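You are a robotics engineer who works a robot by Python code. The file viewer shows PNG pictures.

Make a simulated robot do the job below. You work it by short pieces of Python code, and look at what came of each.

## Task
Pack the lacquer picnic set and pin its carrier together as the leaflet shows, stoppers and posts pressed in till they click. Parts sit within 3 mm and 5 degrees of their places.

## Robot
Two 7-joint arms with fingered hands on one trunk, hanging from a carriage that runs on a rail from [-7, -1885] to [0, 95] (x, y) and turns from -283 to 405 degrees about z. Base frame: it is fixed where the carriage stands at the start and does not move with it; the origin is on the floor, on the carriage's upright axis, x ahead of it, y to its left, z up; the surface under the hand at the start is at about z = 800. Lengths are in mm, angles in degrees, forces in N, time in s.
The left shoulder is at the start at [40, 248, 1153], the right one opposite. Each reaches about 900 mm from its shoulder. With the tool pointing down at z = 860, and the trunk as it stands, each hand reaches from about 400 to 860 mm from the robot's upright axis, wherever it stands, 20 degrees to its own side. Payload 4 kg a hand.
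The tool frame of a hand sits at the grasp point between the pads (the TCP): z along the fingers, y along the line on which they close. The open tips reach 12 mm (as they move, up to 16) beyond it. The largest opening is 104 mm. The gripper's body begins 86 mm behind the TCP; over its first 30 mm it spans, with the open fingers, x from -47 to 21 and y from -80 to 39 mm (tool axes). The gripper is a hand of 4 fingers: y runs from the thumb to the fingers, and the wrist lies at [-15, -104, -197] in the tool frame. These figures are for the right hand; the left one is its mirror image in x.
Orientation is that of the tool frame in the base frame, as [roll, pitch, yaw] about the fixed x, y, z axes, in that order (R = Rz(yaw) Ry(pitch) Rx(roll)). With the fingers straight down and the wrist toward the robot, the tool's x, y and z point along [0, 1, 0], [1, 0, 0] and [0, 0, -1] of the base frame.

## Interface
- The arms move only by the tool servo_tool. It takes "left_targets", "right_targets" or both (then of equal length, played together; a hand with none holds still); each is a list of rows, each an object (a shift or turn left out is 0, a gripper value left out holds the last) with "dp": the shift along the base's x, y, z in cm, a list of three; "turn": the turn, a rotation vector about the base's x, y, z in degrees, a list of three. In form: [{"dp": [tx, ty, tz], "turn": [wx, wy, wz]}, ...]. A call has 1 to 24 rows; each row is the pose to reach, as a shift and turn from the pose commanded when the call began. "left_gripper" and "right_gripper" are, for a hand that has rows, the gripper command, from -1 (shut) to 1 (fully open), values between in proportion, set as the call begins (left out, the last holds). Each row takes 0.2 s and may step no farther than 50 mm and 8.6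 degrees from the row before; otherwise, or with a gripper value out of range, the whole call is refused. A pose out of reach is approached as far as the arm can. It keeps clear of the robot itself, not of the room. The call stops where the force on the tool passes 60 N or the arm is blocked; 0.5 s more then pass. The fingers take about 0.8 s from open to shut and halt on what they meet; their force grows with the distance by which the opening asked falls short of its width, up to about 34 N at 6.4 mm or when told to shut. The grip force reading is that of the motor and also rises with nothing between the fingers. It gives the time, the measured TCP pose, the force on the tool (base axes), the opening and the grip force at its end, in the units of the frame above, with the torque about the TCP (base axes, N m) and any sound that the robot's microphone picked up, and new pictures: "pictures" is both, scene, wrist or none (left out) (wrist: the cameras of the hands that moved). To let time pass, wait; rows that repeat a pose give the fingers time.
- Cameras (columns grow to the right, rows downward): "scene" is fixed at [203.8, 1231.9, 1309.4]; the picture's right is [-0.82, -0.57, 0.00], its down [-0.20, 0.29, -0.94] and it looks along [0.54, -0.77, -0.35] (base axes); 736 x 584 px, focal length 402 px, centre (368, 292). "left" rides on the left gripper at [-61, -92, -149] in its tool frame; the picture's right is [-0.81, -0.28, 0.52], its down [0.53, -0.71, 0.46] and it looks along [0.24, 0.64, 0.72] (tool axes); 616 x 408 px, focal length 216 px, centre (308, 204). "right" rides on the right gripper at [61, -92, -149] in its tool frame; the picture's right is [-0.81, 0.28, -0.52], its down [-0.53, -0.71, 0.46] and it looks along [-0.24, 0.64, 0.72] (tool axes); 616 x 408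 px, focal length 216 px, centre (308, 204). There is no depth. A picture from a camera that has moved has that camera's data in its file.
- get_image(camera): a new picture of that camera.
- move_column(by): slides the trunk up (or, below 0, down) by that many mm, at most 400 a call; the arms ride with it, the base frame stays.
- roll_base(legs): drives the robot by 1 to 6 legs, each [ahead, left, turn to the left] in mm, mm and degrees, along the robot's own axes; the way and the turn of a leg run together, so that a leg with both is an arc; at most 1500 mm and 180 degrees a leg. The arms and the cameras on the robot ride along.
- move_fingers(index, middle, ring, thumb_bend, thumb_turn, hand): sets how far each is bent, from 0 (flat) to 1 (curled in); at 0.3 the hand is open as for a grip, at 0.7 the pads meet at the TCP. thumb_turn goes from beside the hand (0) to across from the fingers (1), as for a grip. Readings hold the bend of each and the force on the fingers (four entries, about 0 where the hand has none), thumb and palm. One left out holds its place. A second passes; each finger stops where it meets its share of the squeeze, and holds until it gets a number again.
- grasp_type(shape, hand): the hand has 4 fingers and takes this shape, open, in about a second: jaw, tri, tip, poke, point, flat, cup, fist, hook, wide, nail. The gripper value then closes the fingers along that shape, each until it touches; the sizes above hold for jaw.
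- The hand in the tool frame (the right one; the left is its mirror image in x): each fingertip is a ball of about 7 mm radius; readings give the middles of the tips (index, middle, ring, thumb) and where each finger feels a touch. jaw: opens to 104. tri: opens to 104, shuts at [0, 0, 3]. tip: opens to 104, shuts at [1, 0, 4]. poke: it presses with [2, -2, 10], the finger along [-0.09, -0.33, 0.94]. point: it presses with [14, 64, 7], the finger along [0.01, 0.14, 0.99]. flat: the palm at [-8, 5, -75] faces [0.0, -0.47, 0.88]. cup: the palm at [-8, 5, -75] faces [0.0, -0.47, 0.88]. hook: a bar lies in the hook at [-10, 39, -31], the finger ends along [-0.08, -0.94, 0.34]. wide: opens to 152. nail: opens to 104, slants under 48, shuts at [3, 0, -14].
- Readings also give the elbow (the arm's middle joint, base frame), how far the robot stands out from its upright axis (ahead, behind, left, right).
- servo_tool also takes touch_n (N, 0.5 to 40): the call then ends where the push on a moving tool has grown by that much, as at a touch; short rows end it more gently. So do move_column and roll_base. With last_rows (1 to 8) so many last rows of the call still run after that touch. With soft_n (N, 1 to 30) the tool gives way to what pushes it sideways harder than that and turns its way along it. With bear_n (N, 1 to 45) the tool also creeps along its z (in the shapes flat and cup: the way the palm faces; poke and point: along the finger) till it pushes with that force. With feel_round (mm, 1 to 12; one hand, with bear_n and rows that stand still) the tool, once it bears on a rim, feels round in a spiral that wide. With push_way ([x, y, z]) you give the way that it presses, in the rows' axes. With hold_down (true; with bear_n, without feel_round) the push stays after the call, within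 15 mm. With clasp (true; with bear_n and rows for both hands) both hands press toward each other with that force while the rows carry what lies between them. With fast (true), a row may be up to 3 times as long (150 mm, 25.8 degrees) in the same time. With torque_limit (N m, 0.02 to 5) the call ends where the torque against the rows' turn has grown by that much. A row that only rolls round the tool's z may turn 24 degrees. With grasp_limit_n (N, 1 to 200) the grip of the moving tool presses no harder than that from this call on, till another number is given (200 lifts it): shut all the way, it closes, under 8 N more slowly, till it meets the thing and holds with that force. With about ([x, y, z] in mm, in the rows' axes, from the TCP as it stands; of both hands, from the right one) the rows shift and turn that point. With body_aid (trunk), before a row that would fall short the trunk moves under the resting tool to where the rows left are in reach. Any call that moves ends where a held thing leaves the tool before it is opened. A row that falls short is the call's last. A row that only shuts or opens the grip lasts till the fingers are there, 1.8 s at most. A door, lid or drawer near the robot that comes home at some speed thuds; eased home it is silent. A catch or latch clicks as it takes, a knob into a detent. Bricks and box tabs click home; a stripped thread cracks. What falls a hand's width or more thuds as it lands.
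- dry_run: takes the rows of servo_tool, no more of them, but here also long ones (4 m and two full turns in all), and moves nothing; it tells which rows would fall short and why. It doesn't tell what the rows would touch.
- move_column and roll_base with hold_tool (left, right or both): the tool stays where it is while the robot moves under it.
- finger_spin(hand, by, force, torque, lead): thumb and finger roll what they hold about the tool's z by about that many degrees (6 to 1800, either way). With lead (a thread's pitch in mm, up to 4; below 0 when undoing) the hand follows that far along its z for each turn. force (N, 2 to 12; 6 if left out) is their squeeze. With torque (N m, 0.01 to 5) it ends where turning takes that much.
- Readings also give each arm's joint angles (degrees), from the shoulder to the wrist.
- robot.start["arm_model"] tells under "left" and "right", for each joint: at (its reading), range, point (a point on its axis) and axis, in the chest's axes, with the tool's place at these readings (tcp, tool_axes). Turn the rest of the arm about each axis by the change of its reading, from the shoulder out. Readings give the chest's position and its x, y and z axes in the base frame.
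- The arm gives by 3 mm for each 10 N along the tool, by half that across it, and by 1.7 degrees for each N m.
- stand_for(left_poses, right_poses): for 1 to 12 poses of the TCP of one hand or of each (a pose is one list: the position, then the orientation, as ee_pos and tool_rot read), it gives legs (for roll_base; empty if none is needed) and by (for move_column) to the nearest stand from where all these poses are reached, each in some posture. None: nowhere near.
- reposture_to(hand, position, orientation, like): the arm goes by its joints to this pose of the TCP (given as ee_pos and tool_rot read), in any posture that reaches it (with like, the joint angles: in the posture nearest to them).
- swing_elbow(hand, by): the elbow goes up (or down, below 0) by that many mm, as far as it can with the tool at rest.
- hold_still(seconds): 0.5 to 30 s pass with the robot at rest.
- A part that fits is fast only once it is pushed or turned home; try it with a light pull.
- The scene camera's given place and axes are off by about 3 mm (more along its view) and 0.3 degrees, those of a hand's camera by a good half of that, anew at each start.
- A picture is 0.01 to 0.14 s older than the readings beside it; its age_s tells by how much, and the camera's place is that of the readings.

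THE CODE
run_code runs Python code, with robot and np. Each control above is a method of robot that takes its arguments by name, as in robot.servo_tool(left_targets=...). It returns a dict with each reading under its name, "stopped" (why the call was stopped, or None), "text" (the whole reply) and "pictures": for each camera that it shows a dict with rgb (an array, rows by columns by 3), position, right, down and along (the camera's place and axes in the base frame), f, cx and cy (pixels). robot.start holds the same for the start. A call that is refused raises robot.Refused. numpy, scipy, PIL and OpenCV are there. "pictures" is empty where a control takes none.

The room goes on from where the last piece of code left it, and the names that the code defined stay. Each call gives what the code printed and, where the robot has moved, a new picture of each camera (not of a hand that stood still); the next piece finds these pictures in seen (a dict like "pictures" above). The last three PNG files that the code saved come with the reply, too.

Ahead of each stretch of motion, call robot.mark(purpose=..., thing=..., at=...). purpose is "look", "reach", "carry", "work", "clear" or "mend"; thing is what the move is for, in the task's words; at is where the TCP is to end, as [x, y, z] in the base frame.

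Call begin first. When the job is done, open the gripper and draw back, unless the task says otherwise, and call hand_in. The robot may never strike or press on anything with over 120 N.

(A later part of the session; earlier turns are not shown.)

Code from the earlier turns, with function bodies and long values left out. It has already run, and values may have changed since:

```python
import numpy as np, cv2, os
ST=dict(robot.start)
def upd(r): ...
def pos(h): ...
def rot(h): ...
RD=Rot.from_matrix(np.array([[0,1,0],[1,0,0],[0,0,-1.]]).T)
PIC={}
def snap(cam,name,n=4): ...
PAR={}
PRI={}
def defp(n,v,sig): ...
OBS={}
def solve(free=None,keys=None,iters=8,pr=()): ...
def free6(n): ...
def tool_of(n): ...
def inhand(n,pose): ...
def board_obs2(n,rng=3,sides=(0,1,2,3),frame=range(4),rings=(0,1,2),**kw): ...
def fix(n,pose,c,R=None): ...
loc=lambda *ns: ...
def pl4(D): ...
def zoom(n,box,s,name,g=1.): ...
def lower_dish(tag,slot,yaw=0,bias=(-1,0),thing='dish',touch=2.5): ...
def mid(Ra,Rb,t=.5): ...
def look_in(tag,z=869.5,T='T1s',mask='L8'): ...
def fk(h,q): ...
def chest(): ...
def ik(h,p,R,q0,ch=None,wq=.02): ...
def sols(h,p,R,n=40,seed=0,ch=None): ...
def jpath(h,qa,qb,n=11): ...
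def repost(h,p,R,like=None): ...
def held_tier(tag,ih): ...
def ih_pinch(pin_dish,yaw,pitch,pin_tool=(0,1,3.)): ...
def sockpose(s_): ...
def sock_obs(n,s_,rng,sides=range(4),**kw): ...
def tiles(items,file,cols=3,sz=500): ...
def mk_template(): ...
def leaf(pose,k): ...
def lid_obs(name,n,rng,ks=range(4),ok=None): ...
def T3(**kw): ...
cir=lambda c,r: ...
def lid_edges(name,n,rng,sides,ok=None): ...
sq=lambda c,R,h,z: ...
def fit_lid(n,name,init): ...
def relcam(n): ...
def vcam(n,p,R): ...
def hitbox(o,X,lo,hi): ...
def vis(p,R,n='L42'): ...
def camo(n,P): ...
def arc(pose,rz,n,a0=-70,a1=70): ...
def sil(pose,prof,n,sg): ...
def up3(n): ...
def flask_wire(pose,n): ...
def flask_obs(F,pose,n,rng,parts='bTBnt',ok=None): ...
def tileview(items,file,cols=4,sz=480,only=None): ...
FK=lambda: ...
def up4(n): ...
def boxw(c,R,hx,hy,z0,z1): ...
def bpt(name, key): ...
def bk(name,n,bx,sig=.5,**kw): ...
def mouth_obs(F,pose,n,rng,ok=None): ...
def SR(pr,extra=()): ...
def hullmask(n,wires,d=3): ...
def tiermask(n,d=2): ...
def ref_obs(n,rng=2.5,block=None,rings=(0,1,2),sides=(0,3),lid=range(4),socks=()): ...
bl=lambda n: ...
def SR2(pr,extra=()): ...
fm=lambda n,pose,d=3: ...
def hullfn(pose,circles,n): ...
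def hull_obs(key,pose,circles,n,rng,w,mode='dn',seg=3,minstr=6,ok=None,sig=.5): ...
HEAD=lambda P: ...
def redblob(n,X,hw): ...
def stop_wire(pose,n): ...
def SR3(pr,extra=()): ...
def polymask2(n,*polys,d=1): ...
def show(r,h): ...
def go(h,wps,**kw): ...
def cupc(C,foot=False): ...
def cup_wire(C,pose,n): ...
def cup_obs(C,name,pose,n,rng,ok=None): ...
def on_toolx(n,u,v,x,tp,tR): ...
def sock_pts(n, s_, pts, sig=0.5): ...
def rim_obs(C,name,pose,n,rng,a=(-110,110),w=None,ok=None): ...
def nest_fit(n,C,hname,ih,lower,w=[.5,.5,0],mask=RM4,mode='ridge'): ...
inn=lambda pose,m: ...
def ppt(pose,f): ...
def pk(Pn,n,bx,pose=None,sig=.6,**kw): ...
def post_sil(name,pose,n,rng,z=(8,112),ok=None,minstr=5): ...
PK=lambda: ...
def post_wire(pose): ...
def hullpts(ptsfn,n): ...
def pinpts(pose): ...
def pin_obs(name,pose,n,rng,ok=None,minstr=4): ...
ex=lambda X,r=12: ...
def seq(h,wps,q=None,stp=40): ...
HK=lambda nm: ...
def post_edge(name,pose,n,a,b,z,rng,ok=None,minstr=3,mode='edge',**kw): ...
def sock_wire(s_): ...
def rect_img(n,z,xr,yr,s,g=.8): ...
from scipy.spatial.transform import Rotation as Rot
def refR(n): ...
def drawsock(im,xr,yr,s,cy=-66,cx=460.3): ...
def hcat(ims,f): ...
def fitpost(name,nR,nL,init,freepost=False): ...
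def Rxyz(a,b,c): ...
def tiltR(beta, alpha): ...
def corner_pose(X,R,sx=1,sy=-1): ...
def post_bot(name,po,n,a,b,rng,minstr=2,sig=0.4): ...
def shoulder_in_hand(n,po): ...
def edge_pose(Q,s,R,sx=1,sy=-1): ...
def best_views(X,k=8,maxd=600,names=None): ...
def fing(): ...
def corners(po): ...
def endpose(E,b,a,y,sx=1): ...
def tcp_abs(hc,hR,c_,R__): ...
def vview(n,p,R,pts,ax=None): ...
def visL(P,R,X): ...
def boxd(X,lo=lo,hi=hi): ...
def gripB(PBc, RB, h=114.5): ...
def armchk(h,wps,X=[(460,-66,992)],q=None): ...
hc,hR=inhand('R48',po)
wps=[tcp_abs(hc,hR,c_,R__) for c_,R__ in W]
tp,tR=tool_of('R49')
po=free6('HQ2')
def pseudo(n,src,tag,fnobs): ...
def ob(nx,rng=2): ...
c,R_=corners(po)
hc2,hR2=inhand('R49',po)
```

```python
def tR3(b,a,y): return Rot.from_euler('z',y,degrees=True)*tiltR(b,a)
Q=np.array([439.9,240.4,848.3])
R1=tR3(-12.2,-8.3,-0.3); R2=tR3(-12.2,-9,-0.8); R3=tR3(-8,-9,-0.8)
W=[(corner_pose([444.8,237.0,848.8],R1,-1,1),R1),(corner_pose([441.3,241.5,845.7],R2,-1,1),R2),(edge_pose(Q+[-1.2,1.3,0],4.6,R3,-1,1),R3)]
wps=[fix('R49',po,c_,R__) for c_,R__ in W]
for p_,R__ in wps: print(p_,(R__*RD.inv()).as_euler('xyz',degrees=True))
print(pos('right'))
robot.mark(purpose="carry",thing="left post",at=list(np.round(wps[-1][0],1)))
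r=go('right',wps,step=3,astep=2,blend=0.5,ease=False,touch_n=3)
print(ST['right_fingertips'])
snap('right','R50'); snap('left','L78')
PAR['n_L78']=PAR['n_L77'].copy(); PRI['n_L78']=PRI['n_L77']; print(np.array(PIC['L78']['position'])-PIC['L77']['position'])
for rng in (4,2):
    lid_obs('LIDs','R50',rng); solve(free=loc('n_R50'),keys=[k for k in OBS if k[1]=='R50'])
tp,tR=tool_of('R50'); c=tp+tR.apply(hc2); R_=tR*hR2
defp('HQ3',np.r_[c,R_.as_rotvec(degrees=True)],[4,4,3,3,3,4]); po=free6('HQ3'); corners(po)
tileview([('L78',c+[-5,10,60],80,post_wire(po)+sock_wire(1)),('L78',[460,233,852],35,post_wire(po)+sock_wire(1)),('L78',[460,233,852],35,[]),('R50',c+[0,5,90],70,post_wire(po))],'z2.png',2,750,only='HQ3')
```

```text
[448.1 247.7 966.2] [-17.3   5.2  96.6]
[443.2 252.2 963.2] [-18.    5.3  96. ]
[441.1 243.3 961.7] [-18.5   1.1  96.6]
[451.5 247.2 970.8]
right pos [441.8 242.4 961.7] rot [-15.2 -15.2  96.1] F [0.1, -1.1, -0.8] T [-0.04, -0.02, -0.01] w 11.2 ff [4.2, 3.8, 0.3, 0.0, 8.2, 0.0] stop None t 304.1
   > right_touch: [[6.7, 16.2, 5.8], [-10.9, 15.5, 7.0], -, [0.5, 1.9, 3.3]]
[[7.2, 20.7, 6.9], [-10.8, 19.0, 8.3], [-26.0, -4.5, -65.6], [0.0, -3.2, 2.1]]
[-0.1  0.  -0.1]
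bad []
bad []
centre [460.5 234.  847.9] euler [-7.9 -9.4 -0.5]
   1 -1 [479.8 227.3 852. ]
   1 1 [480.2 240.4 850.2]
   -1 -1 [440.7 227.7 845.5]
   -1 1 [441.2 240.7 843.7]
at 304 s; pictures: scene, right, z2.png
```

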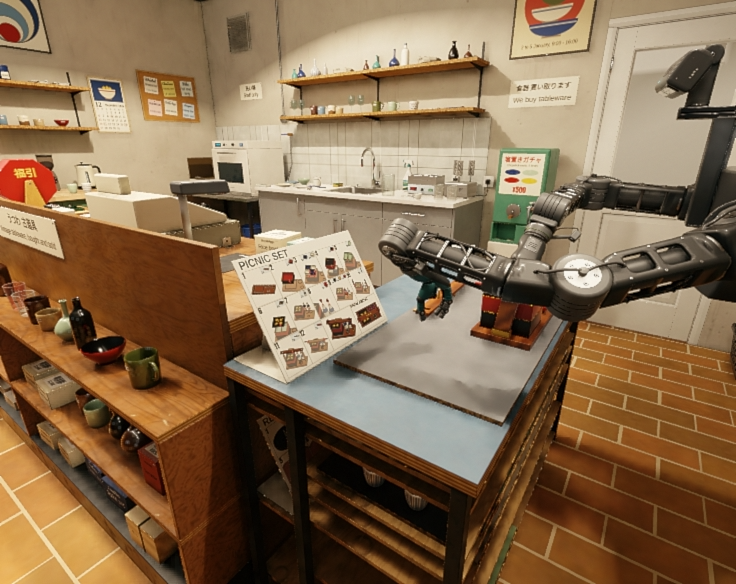

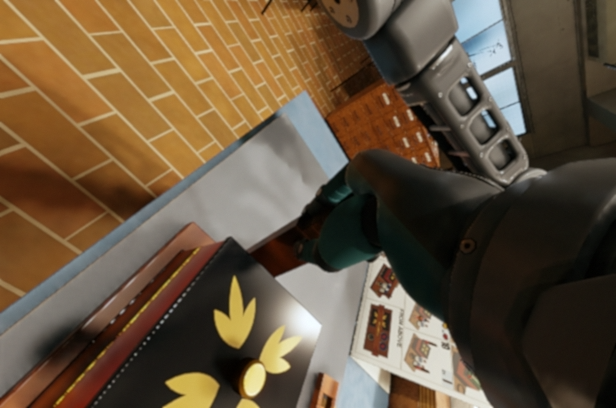

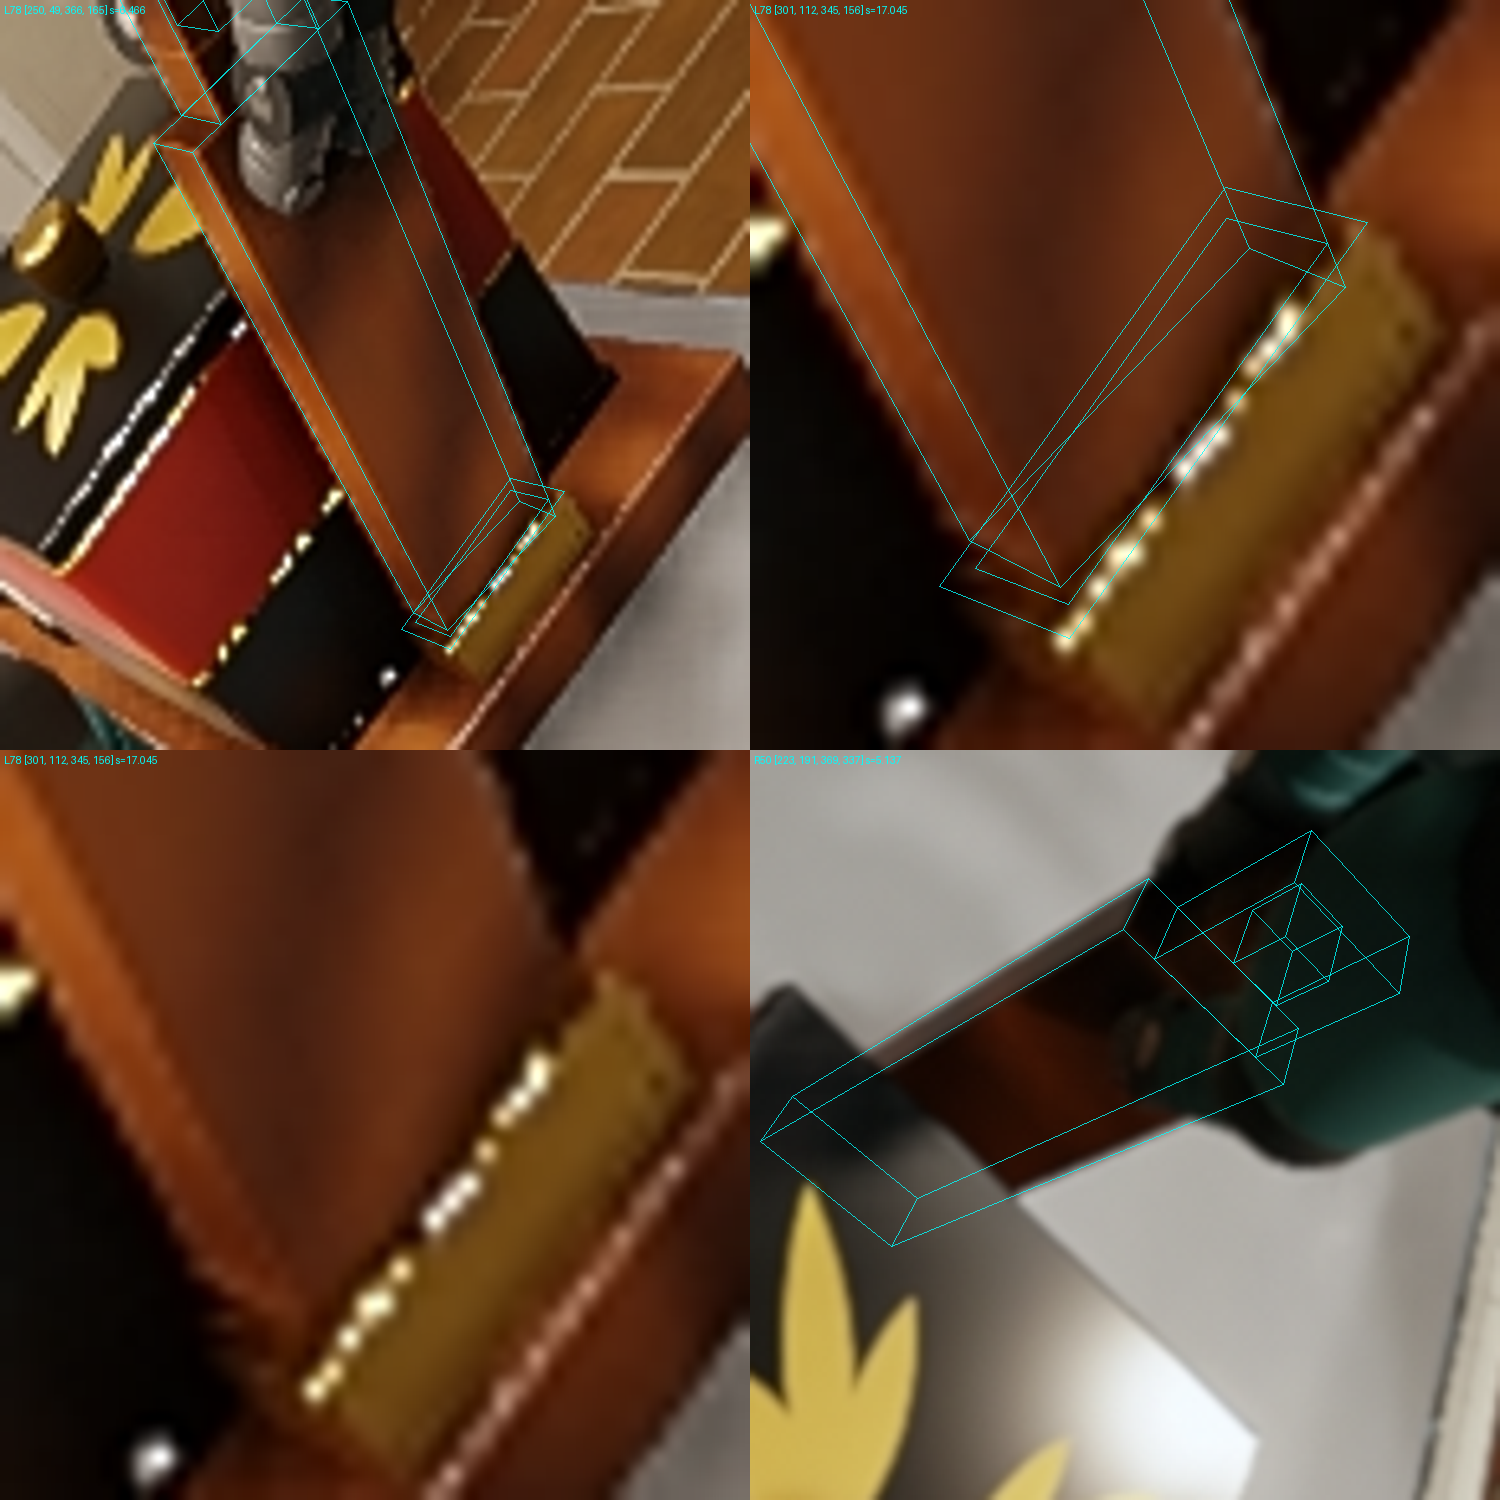

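```python
W=[endpose([440.0,233.7,843.3],-2.5,-8.5,-0.3,-1),endpose([439.6,233.3,840.3],-0.5,-4.5,0,-1),(np.array([460.2,233.2,838.]),Rxyz(0,0,0)),(np.array([460.2,233.2,830.5]),Rxyz(0,0,0))]
wps=[fix('R50',po,c_,R__) for c_,R__ in W]
for p_,R__ in wps: print(p_,(R__*RD.inv()).as_euler('xyz',degrees=True))
robot.mark(purpose="work",thing="left post",at=list(np.round(wps[-1][0],1)))
r=go('right',wps,step=4.5,astep=3,blend=1,ease=False,touch_n=4)
fing()
snap('right','R51'); snap('left','L79')
PAR['n_L79']=PAR['n_L77'].copy(); PRI['n_L79']=PRI['n_L77']; print(np.array(PIC['L79']['position'])-PIC['L77']['position'])
for rng in (4,2):
    lid_obs('LIDs','R51',rng); solve(free=loc('n_R51'),keys=[k for k in OBS if k[1]=='R51'])
tp,tR=tool_of('R51'); c=tp+tR.apply(hc2); R_=tR*hR2
print(c,R_.as_euler('xyz',degrees=True))
defp('PBs',[460.3,233,833.3,0,0,0],[0.7,0.7,0.5,1.5,1.5,1.5]); w=post_wire(free6('PBs'))
tileview([('L79',c+[-5,10,80],90,w+sock_wire(1)),('L79',[460,225,950],45,w),('L79',[460,225,950],45,[]),('R51',c+[0,5,90],70,w)],'z2.png',2,750,only='PBs')
```

```text
[442.6 231.  960.6] [-18.8  -4.3  97.9]
[450.4 226.6 956.9] [-15.1  -6.8  98.1]
[460.3 225.5 953.3] [-10.7  -8.   97.6]
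[460.3 225.5 945.8] [-10.7  -8.   97.6]
right pos [459.8 225.  949.3] rot [ -1.  -14.7  96.1] F [-0.4, -1.2, 1.5] T [0.01, -0.01, -0.05] w 11.2 ff [4.0, 3.9, 0.3, 0.1, 8.9, 0.0] stop stopped in row 9 (right hand): the force on the tool changed by as much as was asked; the commanded pose now lies on the row's line, as far along as the tool got t 306.8
   > right_touch: [[7.0, 16.1, 5.7], [-11.1, 14.1, 7.5], [-21.7, 17.4, -32.5], [0.0, 2.1, 3.9]]
   >>> HEARD snap
   stopped stopped in row 9 (right hand): the force on the tool changed by as much as was asked; the commanded pose now lies on the row's line, as far along as the tool got
   right_ee_pos [459.8, 225.0, 949.3]
   right_mean force [-0.01, 0.01, 0.56]
   right_bend [0.56, 0.58, 1.0, 0.73, 1.0]
   right_finger forces [4.0, 3.9, 0.3, 0.1, 8.9, 0.0]
   right_fingertips [[7.2, 20.7, 6.9], [-10.8, 19.0, 8.3], [-26.0, -4.5, -65.6], [0.0, -3.2, 2.1]]
   right_touch [[7.0, 16.1, 5.7], [-11.1, 14.1, 7.5], [-21.7, 17.4, -32.5], [0.0, 2.1, 3.9]]
   right_gripper_width 11.2
   right_grip_force 8.3
[ 0.1 -0.2 -0.1]
bad []
bad []
[459.  233.5 833.9] [-0.1  0.2 -0.3]
at 307 s; pictures: scene, right, z2.png
```

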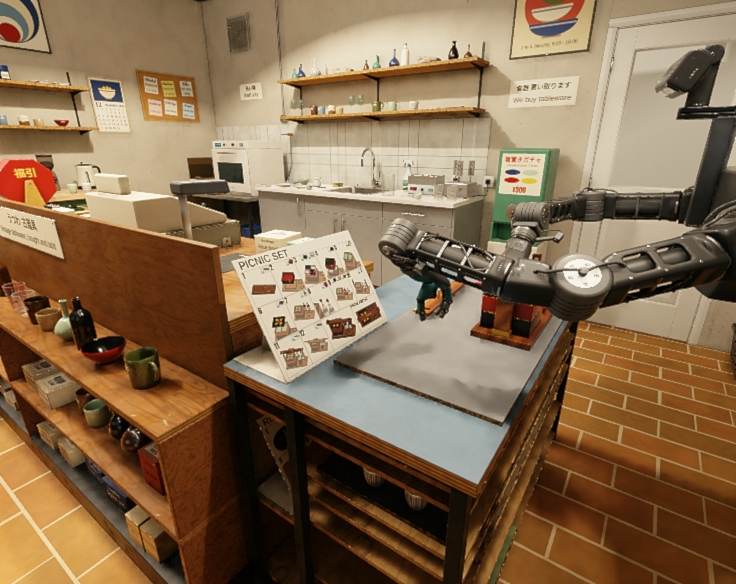

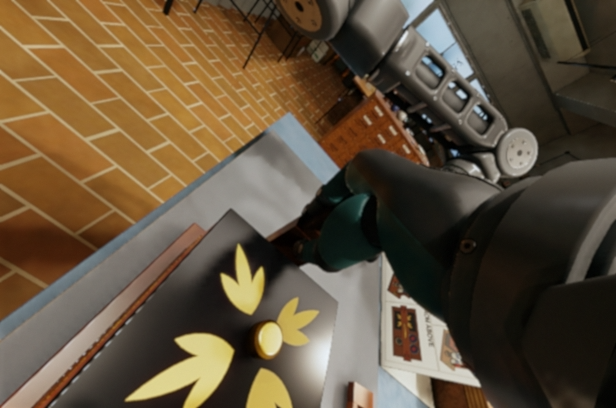

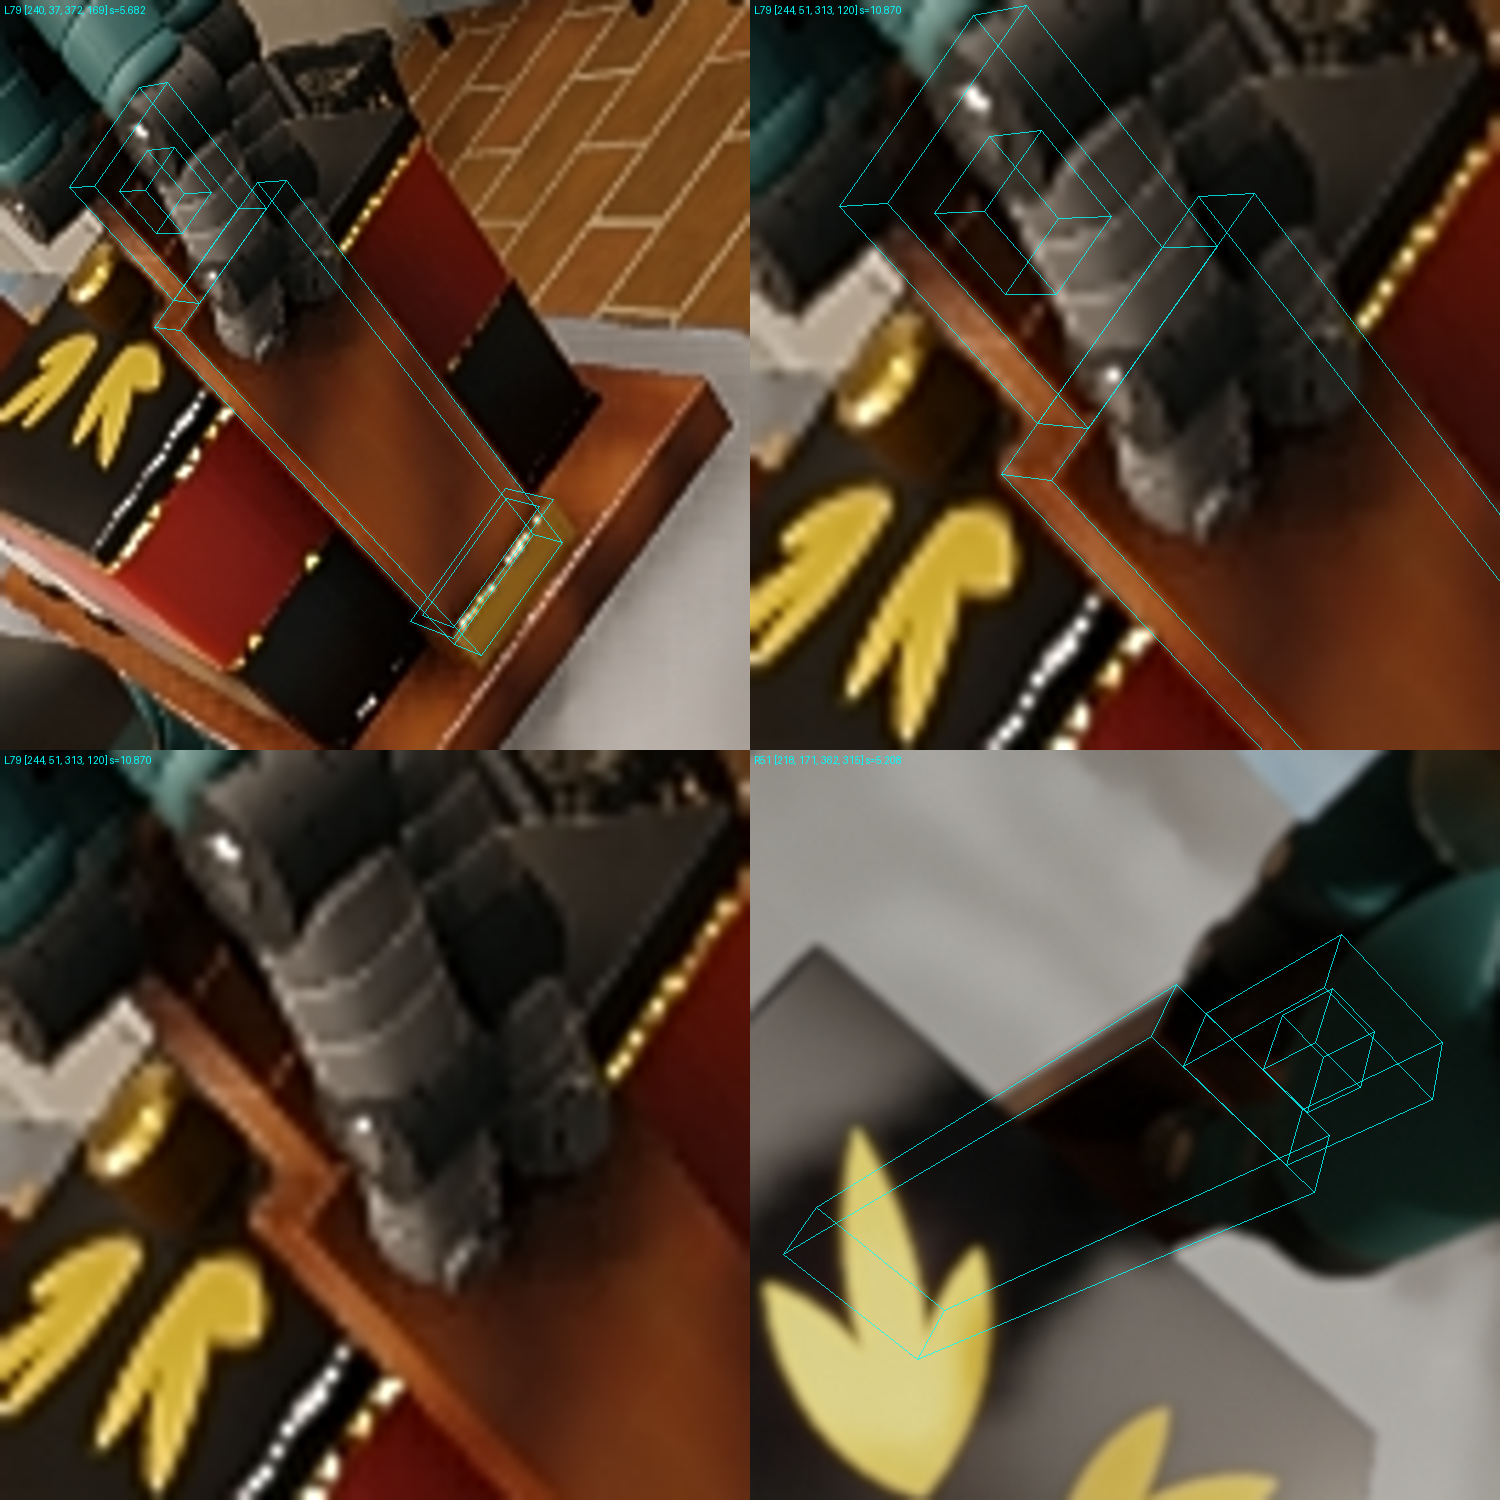

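```python
robot.mark(purpose="work",thing="left post",at=[459.8,225,951])
p0=pos('right').copy(); R0_=rot('right')
r=go('right',[(p0+[0,0,4],R0_)],step=2,ease=False,touch_n=2.5)
print(pos('right')-p0)
Xh=[718,34,855]
bv=best_views(Xh,60,700); print(bv)
```

```text
right pos [460.6 224.5 950.7] rot [ -1.  -14.7  96.1] F [-0.3, -0.5, 0.9] T [-0.03, -0.01, -0.01] w 11.2 ff [4.2, 4.0, 0.2, 0.1, 8.1, 0.0] stop stopped in row 2 (right hand): the force on the tool changed by as much as was asked; the commanded pose now lies on the row's line, as far along as the tool got t 307.8
   > right_touch: [[7.1, 16.1, 5.9], [-10.6, 14.6, 7.4], -, [0.0, 0.9, 2.9]]
   >>> HEARD pop
[ 0.8 -0.5  1.4]
[(238, 'R25'), (258, 'R24'), (285, 'L38'), (303, 'L23'), (303, 'L24'), (306, 'L37'), (315, 'L13'), (315, 'L14'), (317, 'L6'), (323, 'L55'), (324, 'L53'), (324, 'L54'), (324, 'L56'), (324, 'L57'), (324, 'L58'), (324, 'L59'), (324, 'L60'), (324, 'L61'), (324, 'L62'), (324, 'L63'), (324, 'L64'), (324, 'L65'), (324, 'L66'), (324, 'L67'), (324, 'L68'), (324, 'L69'), (324, 'L70'), (324, 'L71'), (324, 'L72'), (324, 'L73'), (324, 'L74'), (325, 'L44'), (325, 'L45'), (325, 'L46'), (325, 'L47'), (325, 'L48'), (325, 'L49'), (325, 'L50'), (325, 'L51'), (325, 'L52'), (334, 'L12'), (335, 'L5'), (337, 'L22'), (341, 'L17'), (355, 'R8'), (356, 'R22'), (358, 'R1'), (359, 'R0'), (359, 'R42'), (360, 'R10'), (360, 'R27'), (364, 'L26'), (364, 'L28'), (365, 'R17'), (367, 'L27'), (368, 'L16'), (369, 'R5'), (371, 'L31'), (372, 'R16'), (373, 'R21')]
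at 308 s; pictures: scene
```

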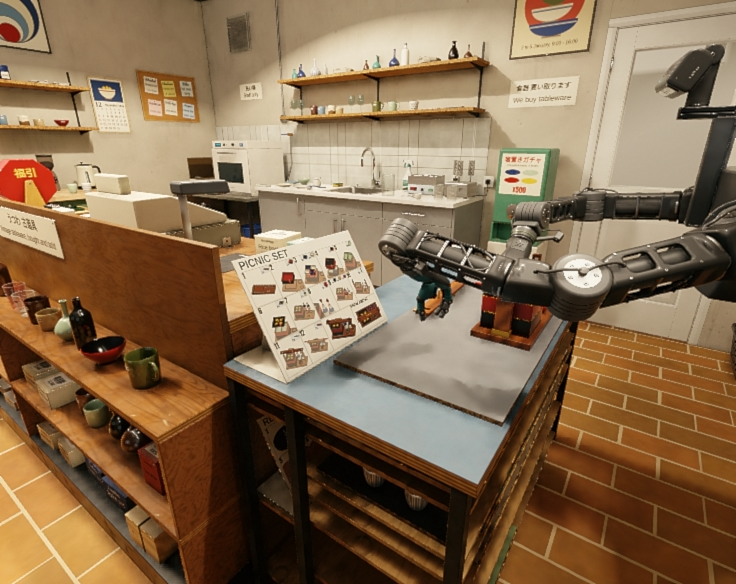

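```python
snap('left','L80'); PAR['n_L80']=PAR['n_L77'].copy(); PRI['n_L80']=PRI['n_L77']
robot.mark(purpose="mend",thing="left post",at=[460.3,225,959])
p0=pos('right').copy(); R0_=rot('right')
r=go('right',[(p0+[0,0,8],R0_)],step=4,ease=False)
robot.mark(purpose="work",thing="left post",at=[460.3,225,948])
p1=pos('right').copy()
r=go('right',[(p1+[0,0,-16],R0_)],step=2,ease=False,touch_n=8)
fing()
snap('left','L81'); PAR['n_L81']=PAR['n_L77'].copy(); PRI['n_L81']=PRI['n_L77']
tileview([(n,[475,230,955],25,ww) for ww in (w,[]) for n in ('L79','L80','L81')],'z2.png',3,500,only='PBs')
```

```text
right pos [459.4 224.9 957.7] rot [ -1.1 -14.6  96.1] F [-0.4, -0.1, 0.6] T [-0.01, 0.0, 0.01] w 11.3 ff [4.2, 4.0, 0.2, 0.0, 8.2, 0.1] stop None t 308.6
   > right_touch: [[6.6, 15.9, 6.1], [-10.9, 13.7, 7.1], -, [0.1, 1.5, 2.9]]
right pos [460.7 224.5 949.2] rot [ -1.1 -14.6  96.1] F [0.7, -1.0, 0.2] T [0.0, -0.01, 0.0] w 11.2 ff [4.0, 4.2, 0.4, 0.1, 9.6, 0.0] stop stopped in row 8 (right hand): the force on the tool changed by as much as was asked; the commanded pose now lies on the row's line, as far along as the tool got t 310.8
   > right_touch: [[6.7, 15.8, 5.6], [-11.0, 13.5, 6.8], [-22.5, 16.8, -32.5], [-0.2, 1.9, 3.1]]
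   >>> HEARD snap
   stopped stopped in row 8 (right hand): the force on the tool changed by as much as was asked; the commanded pose now lies on the row's line, as far along as the tool got
   right_ee_pos [460.7, 224.5, 949.2]
   right_mean force [-0.01, 0.01, 0.56]
   right_bend [0.56, 0.58, 1.0, 0.73, 1.0]
   right_finger forces [4.0, 4.2, 0.4, 0.1, 9.6, 0.0]
   right_fingertips [[7.2, 20.7, 6.9], [-10.8, 19.0, 8.3], [-26.0, -4.5, -65.6], [0.0, -3.7, 1.8]]
   right_touch [[6.7, 15.8, 5.6], [-11.0, 13.5, 6.8], [-22.5, 16.8, -32.5], [-0.2, 1.9, 3.1]]
   right_gripper_width 11.2
   right_grip_force 9.0
at 311 s; pictures: scene, z2.png
```

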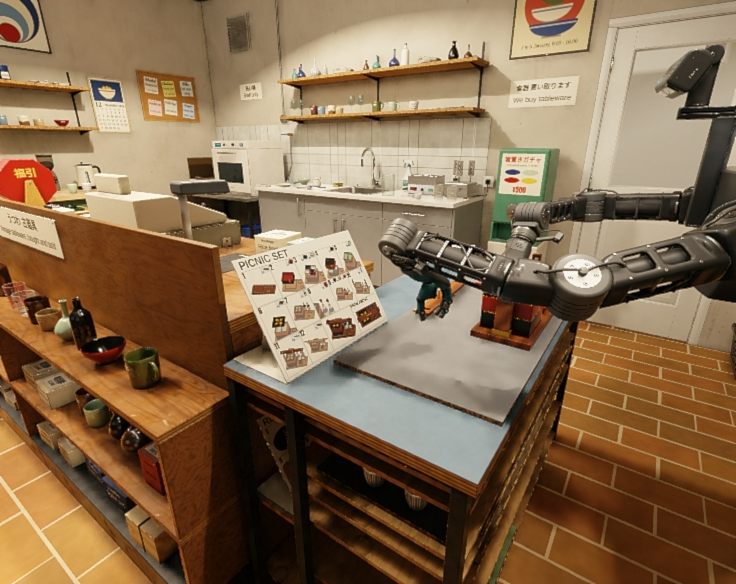

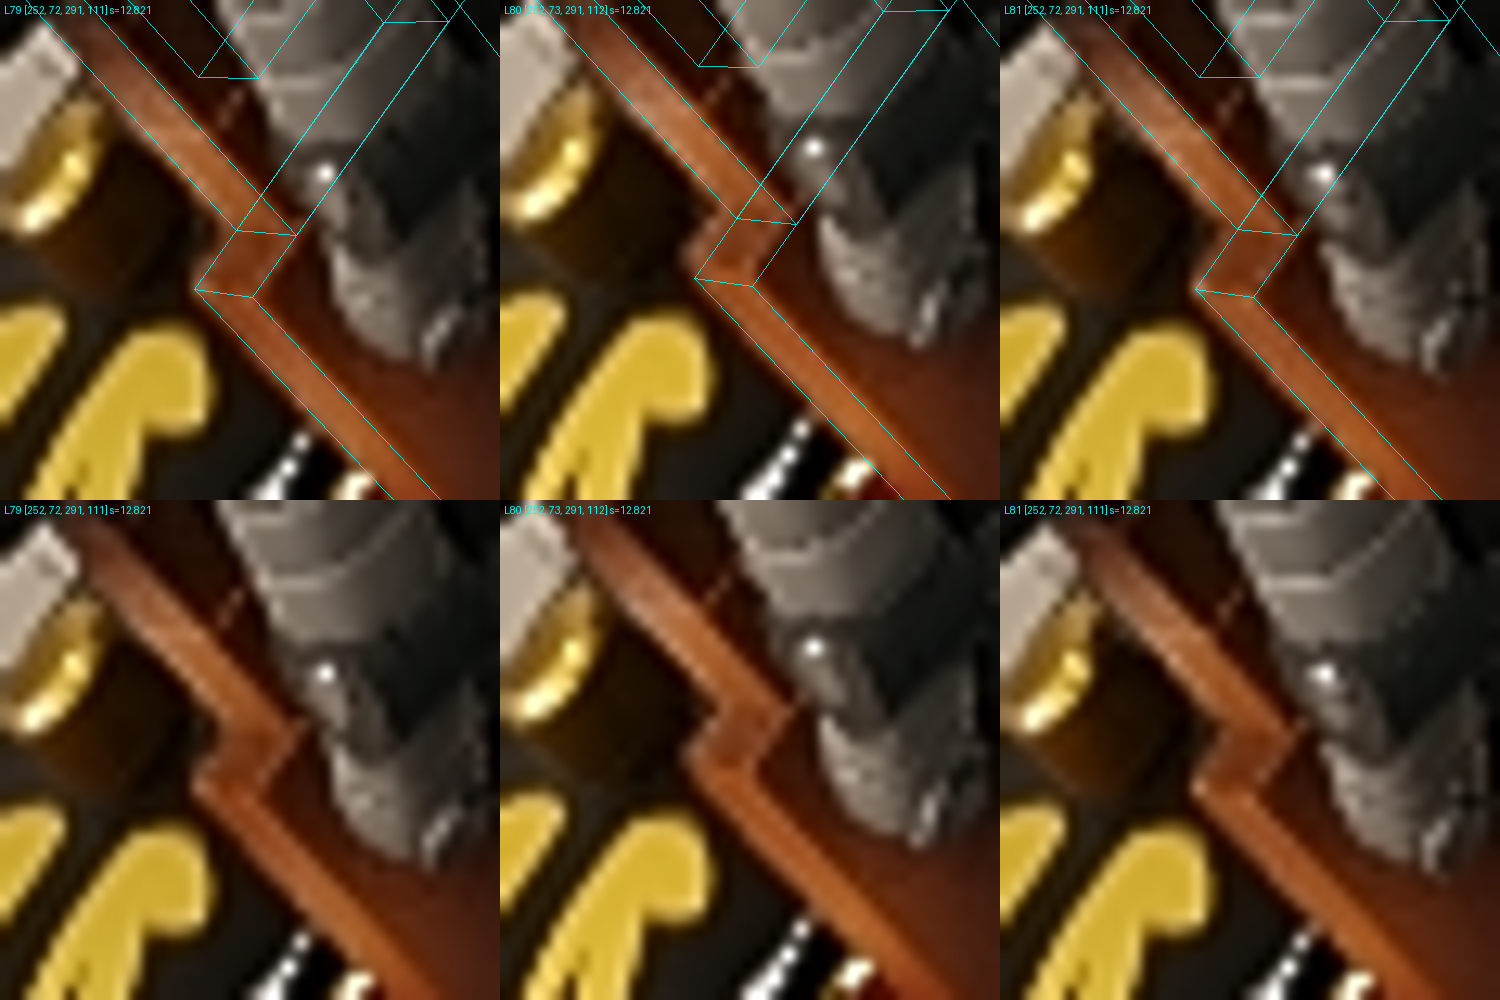

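```python
robot.mark(purpose="work",thing="left post",at=[460.5,224.5,950.5])
rows=[{"dp":[0,0,z]} for z in (0.07,0.14,0.19,0.19,0.19,0.19)]
r=upd(robot.servo_tool(right_targets=rows))
print(r.get('heard'),r['stopped'],r['right_ee_pos'],r['right_force'],r.get('right_mean force'),r['right_finger forces'],r['right_fingertips'])
snap('left','L82'); PAR['n_L82']=PAR['n_L77'].copy(); PRI['n_L82']=PRI['n_L77']
tileview([(n,[475,230,955],25,ww) for ww in (w,[]) for n in ('L80','L81','L82')],'z2.png',3,500,only='PBs')
```

```text
None None [460.5, 224.5, 949.6] [1.1, -0.9, -3.2] [0.74, -0.17, -2.41] [4.1, 4.1, 0.3, 0.1, 8.5, 0.0] [[7.2, 20.7, 6.9], [-10.8, 19.0, 8.3], [-26.0, -4.5, -65.6], [0.5, -4.7, 2.2]]
at 312 s; pictures: scene, z2.png
```

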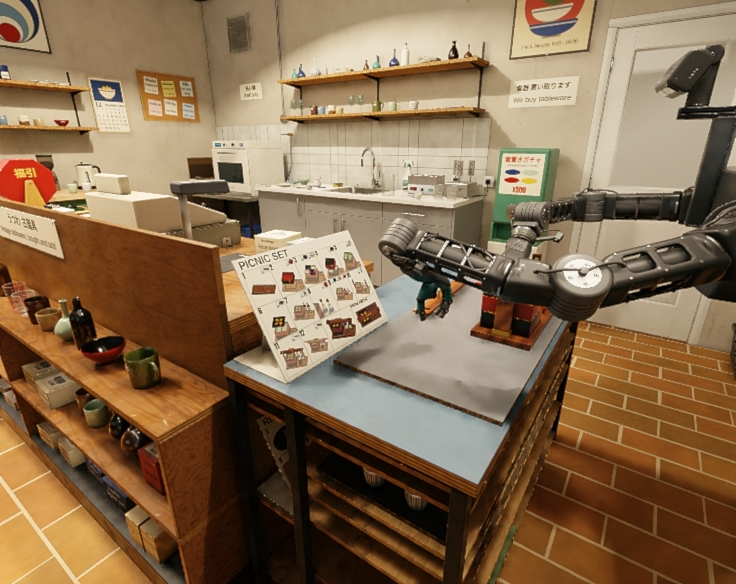

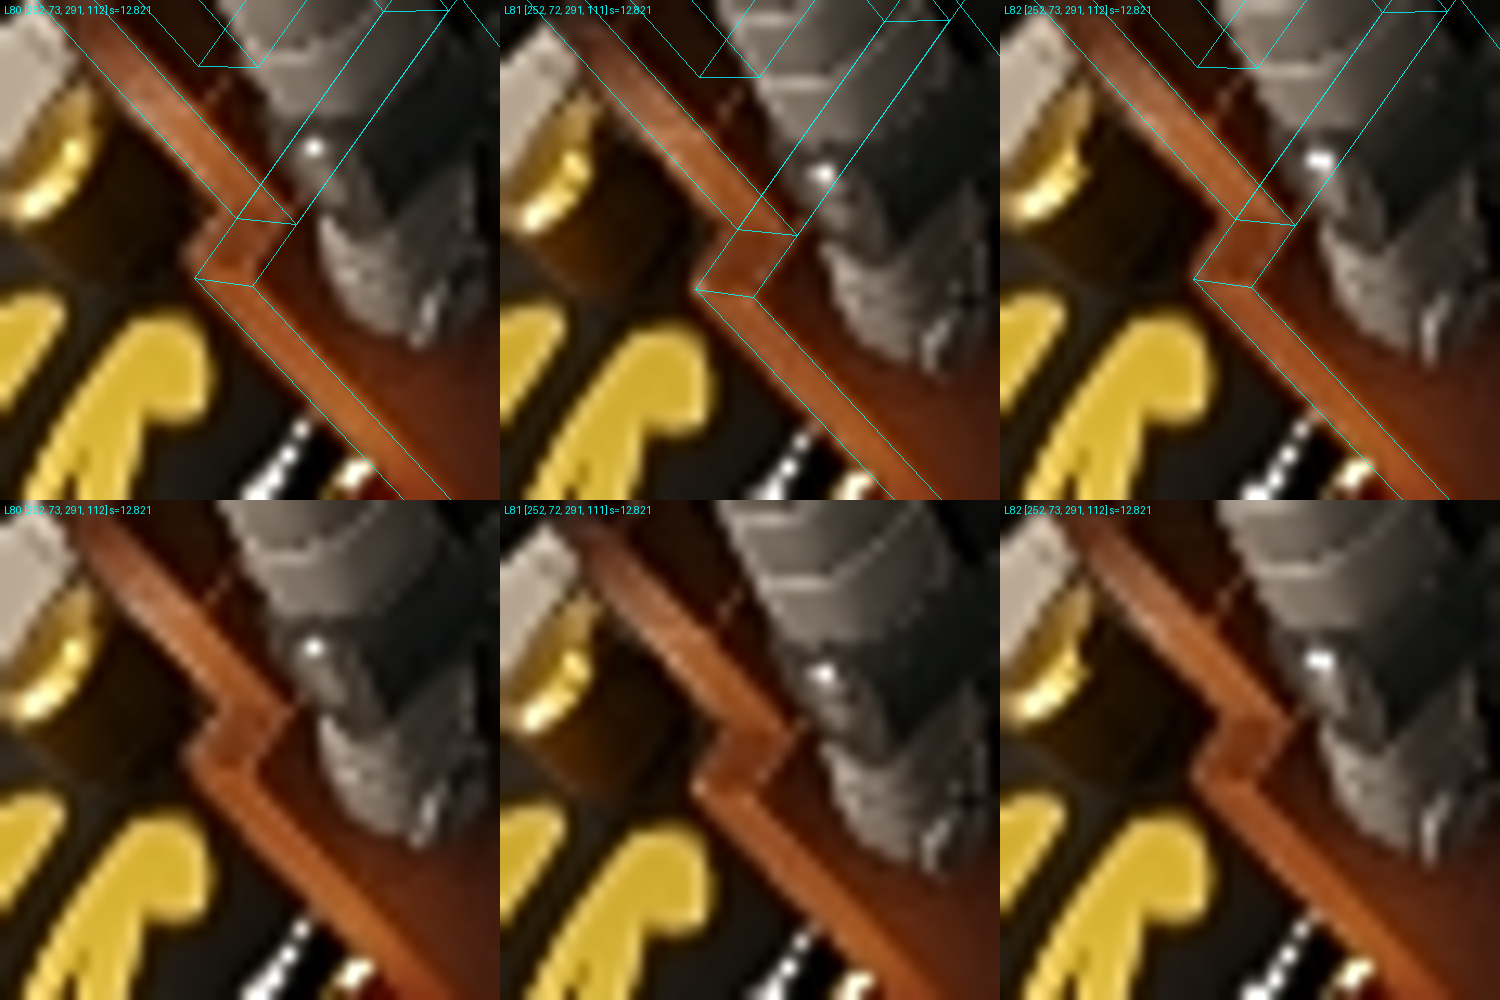

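```python
robot.mark(purpose="clear",thing="left post",at=[460,230,1015])
r=upd(robot.move_fingers(hand='right',index=0.48,middle=0.48,thumb_bend=0.66)); fing(); print(r.get('heard'))
tiles([(n,[718,34,850],75) for n in ('R25','R24','R8','R22','R1','R42','R45','R46','R37','R7','R9','S55')],'z1.png',4,440)
```

```text
stopped None
   right_ee_pos [460.1, 225.2, 951.4]
   right_mean force [0.23, -0.1, -0.51]
   right_bend [0.47, 0.5, 1.0, 0.67, 1.0]
   right_finger forces [0.1, 0.0, 0.0, 0.0, 0.1, 0.1]
   right_fingertips [[6.3, 33.9, 7.0], [-10.8, 33.3, 4.2], [-26.0, -4.5, -65.6], [-2.2, -13.9, 2.6]]
   right_touch [[7.1, 15.3, 6.1], [-10.7, 14.0, 7.6], None, [-1.0, 2.2, 3.4]]
   right_gripper_width 32.9
   right_grip_force 0.1
None
R25 [286, 115, 418, 247] 3.3333333333333335
R24 [277, 129, 399, 251] 3.6065573770491803
R8 [247, 93, 336, 182] 4.943820224719101
R22 [404, 198, 493, 287] 4.943820224719101
R1 [112, 131, 201, 220] 4.943820224719101
R42 [370, 247, 458, 335] 5.0
R45 [261, 50, 321, 110] 7.333333333333333
R46 [276, 23, 342, 89] 6.666666666666667
R37 [363, 239, 444, 320] 5.432098765432099
R7 [244, 105, 328, 189] 5.238095238095238
R9 [259, 16, 342, 99] 5.301204819277109
S55 [422, 267, 466, 311] 10.0
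at 313 s; pictures: scene, right, z1.png
```

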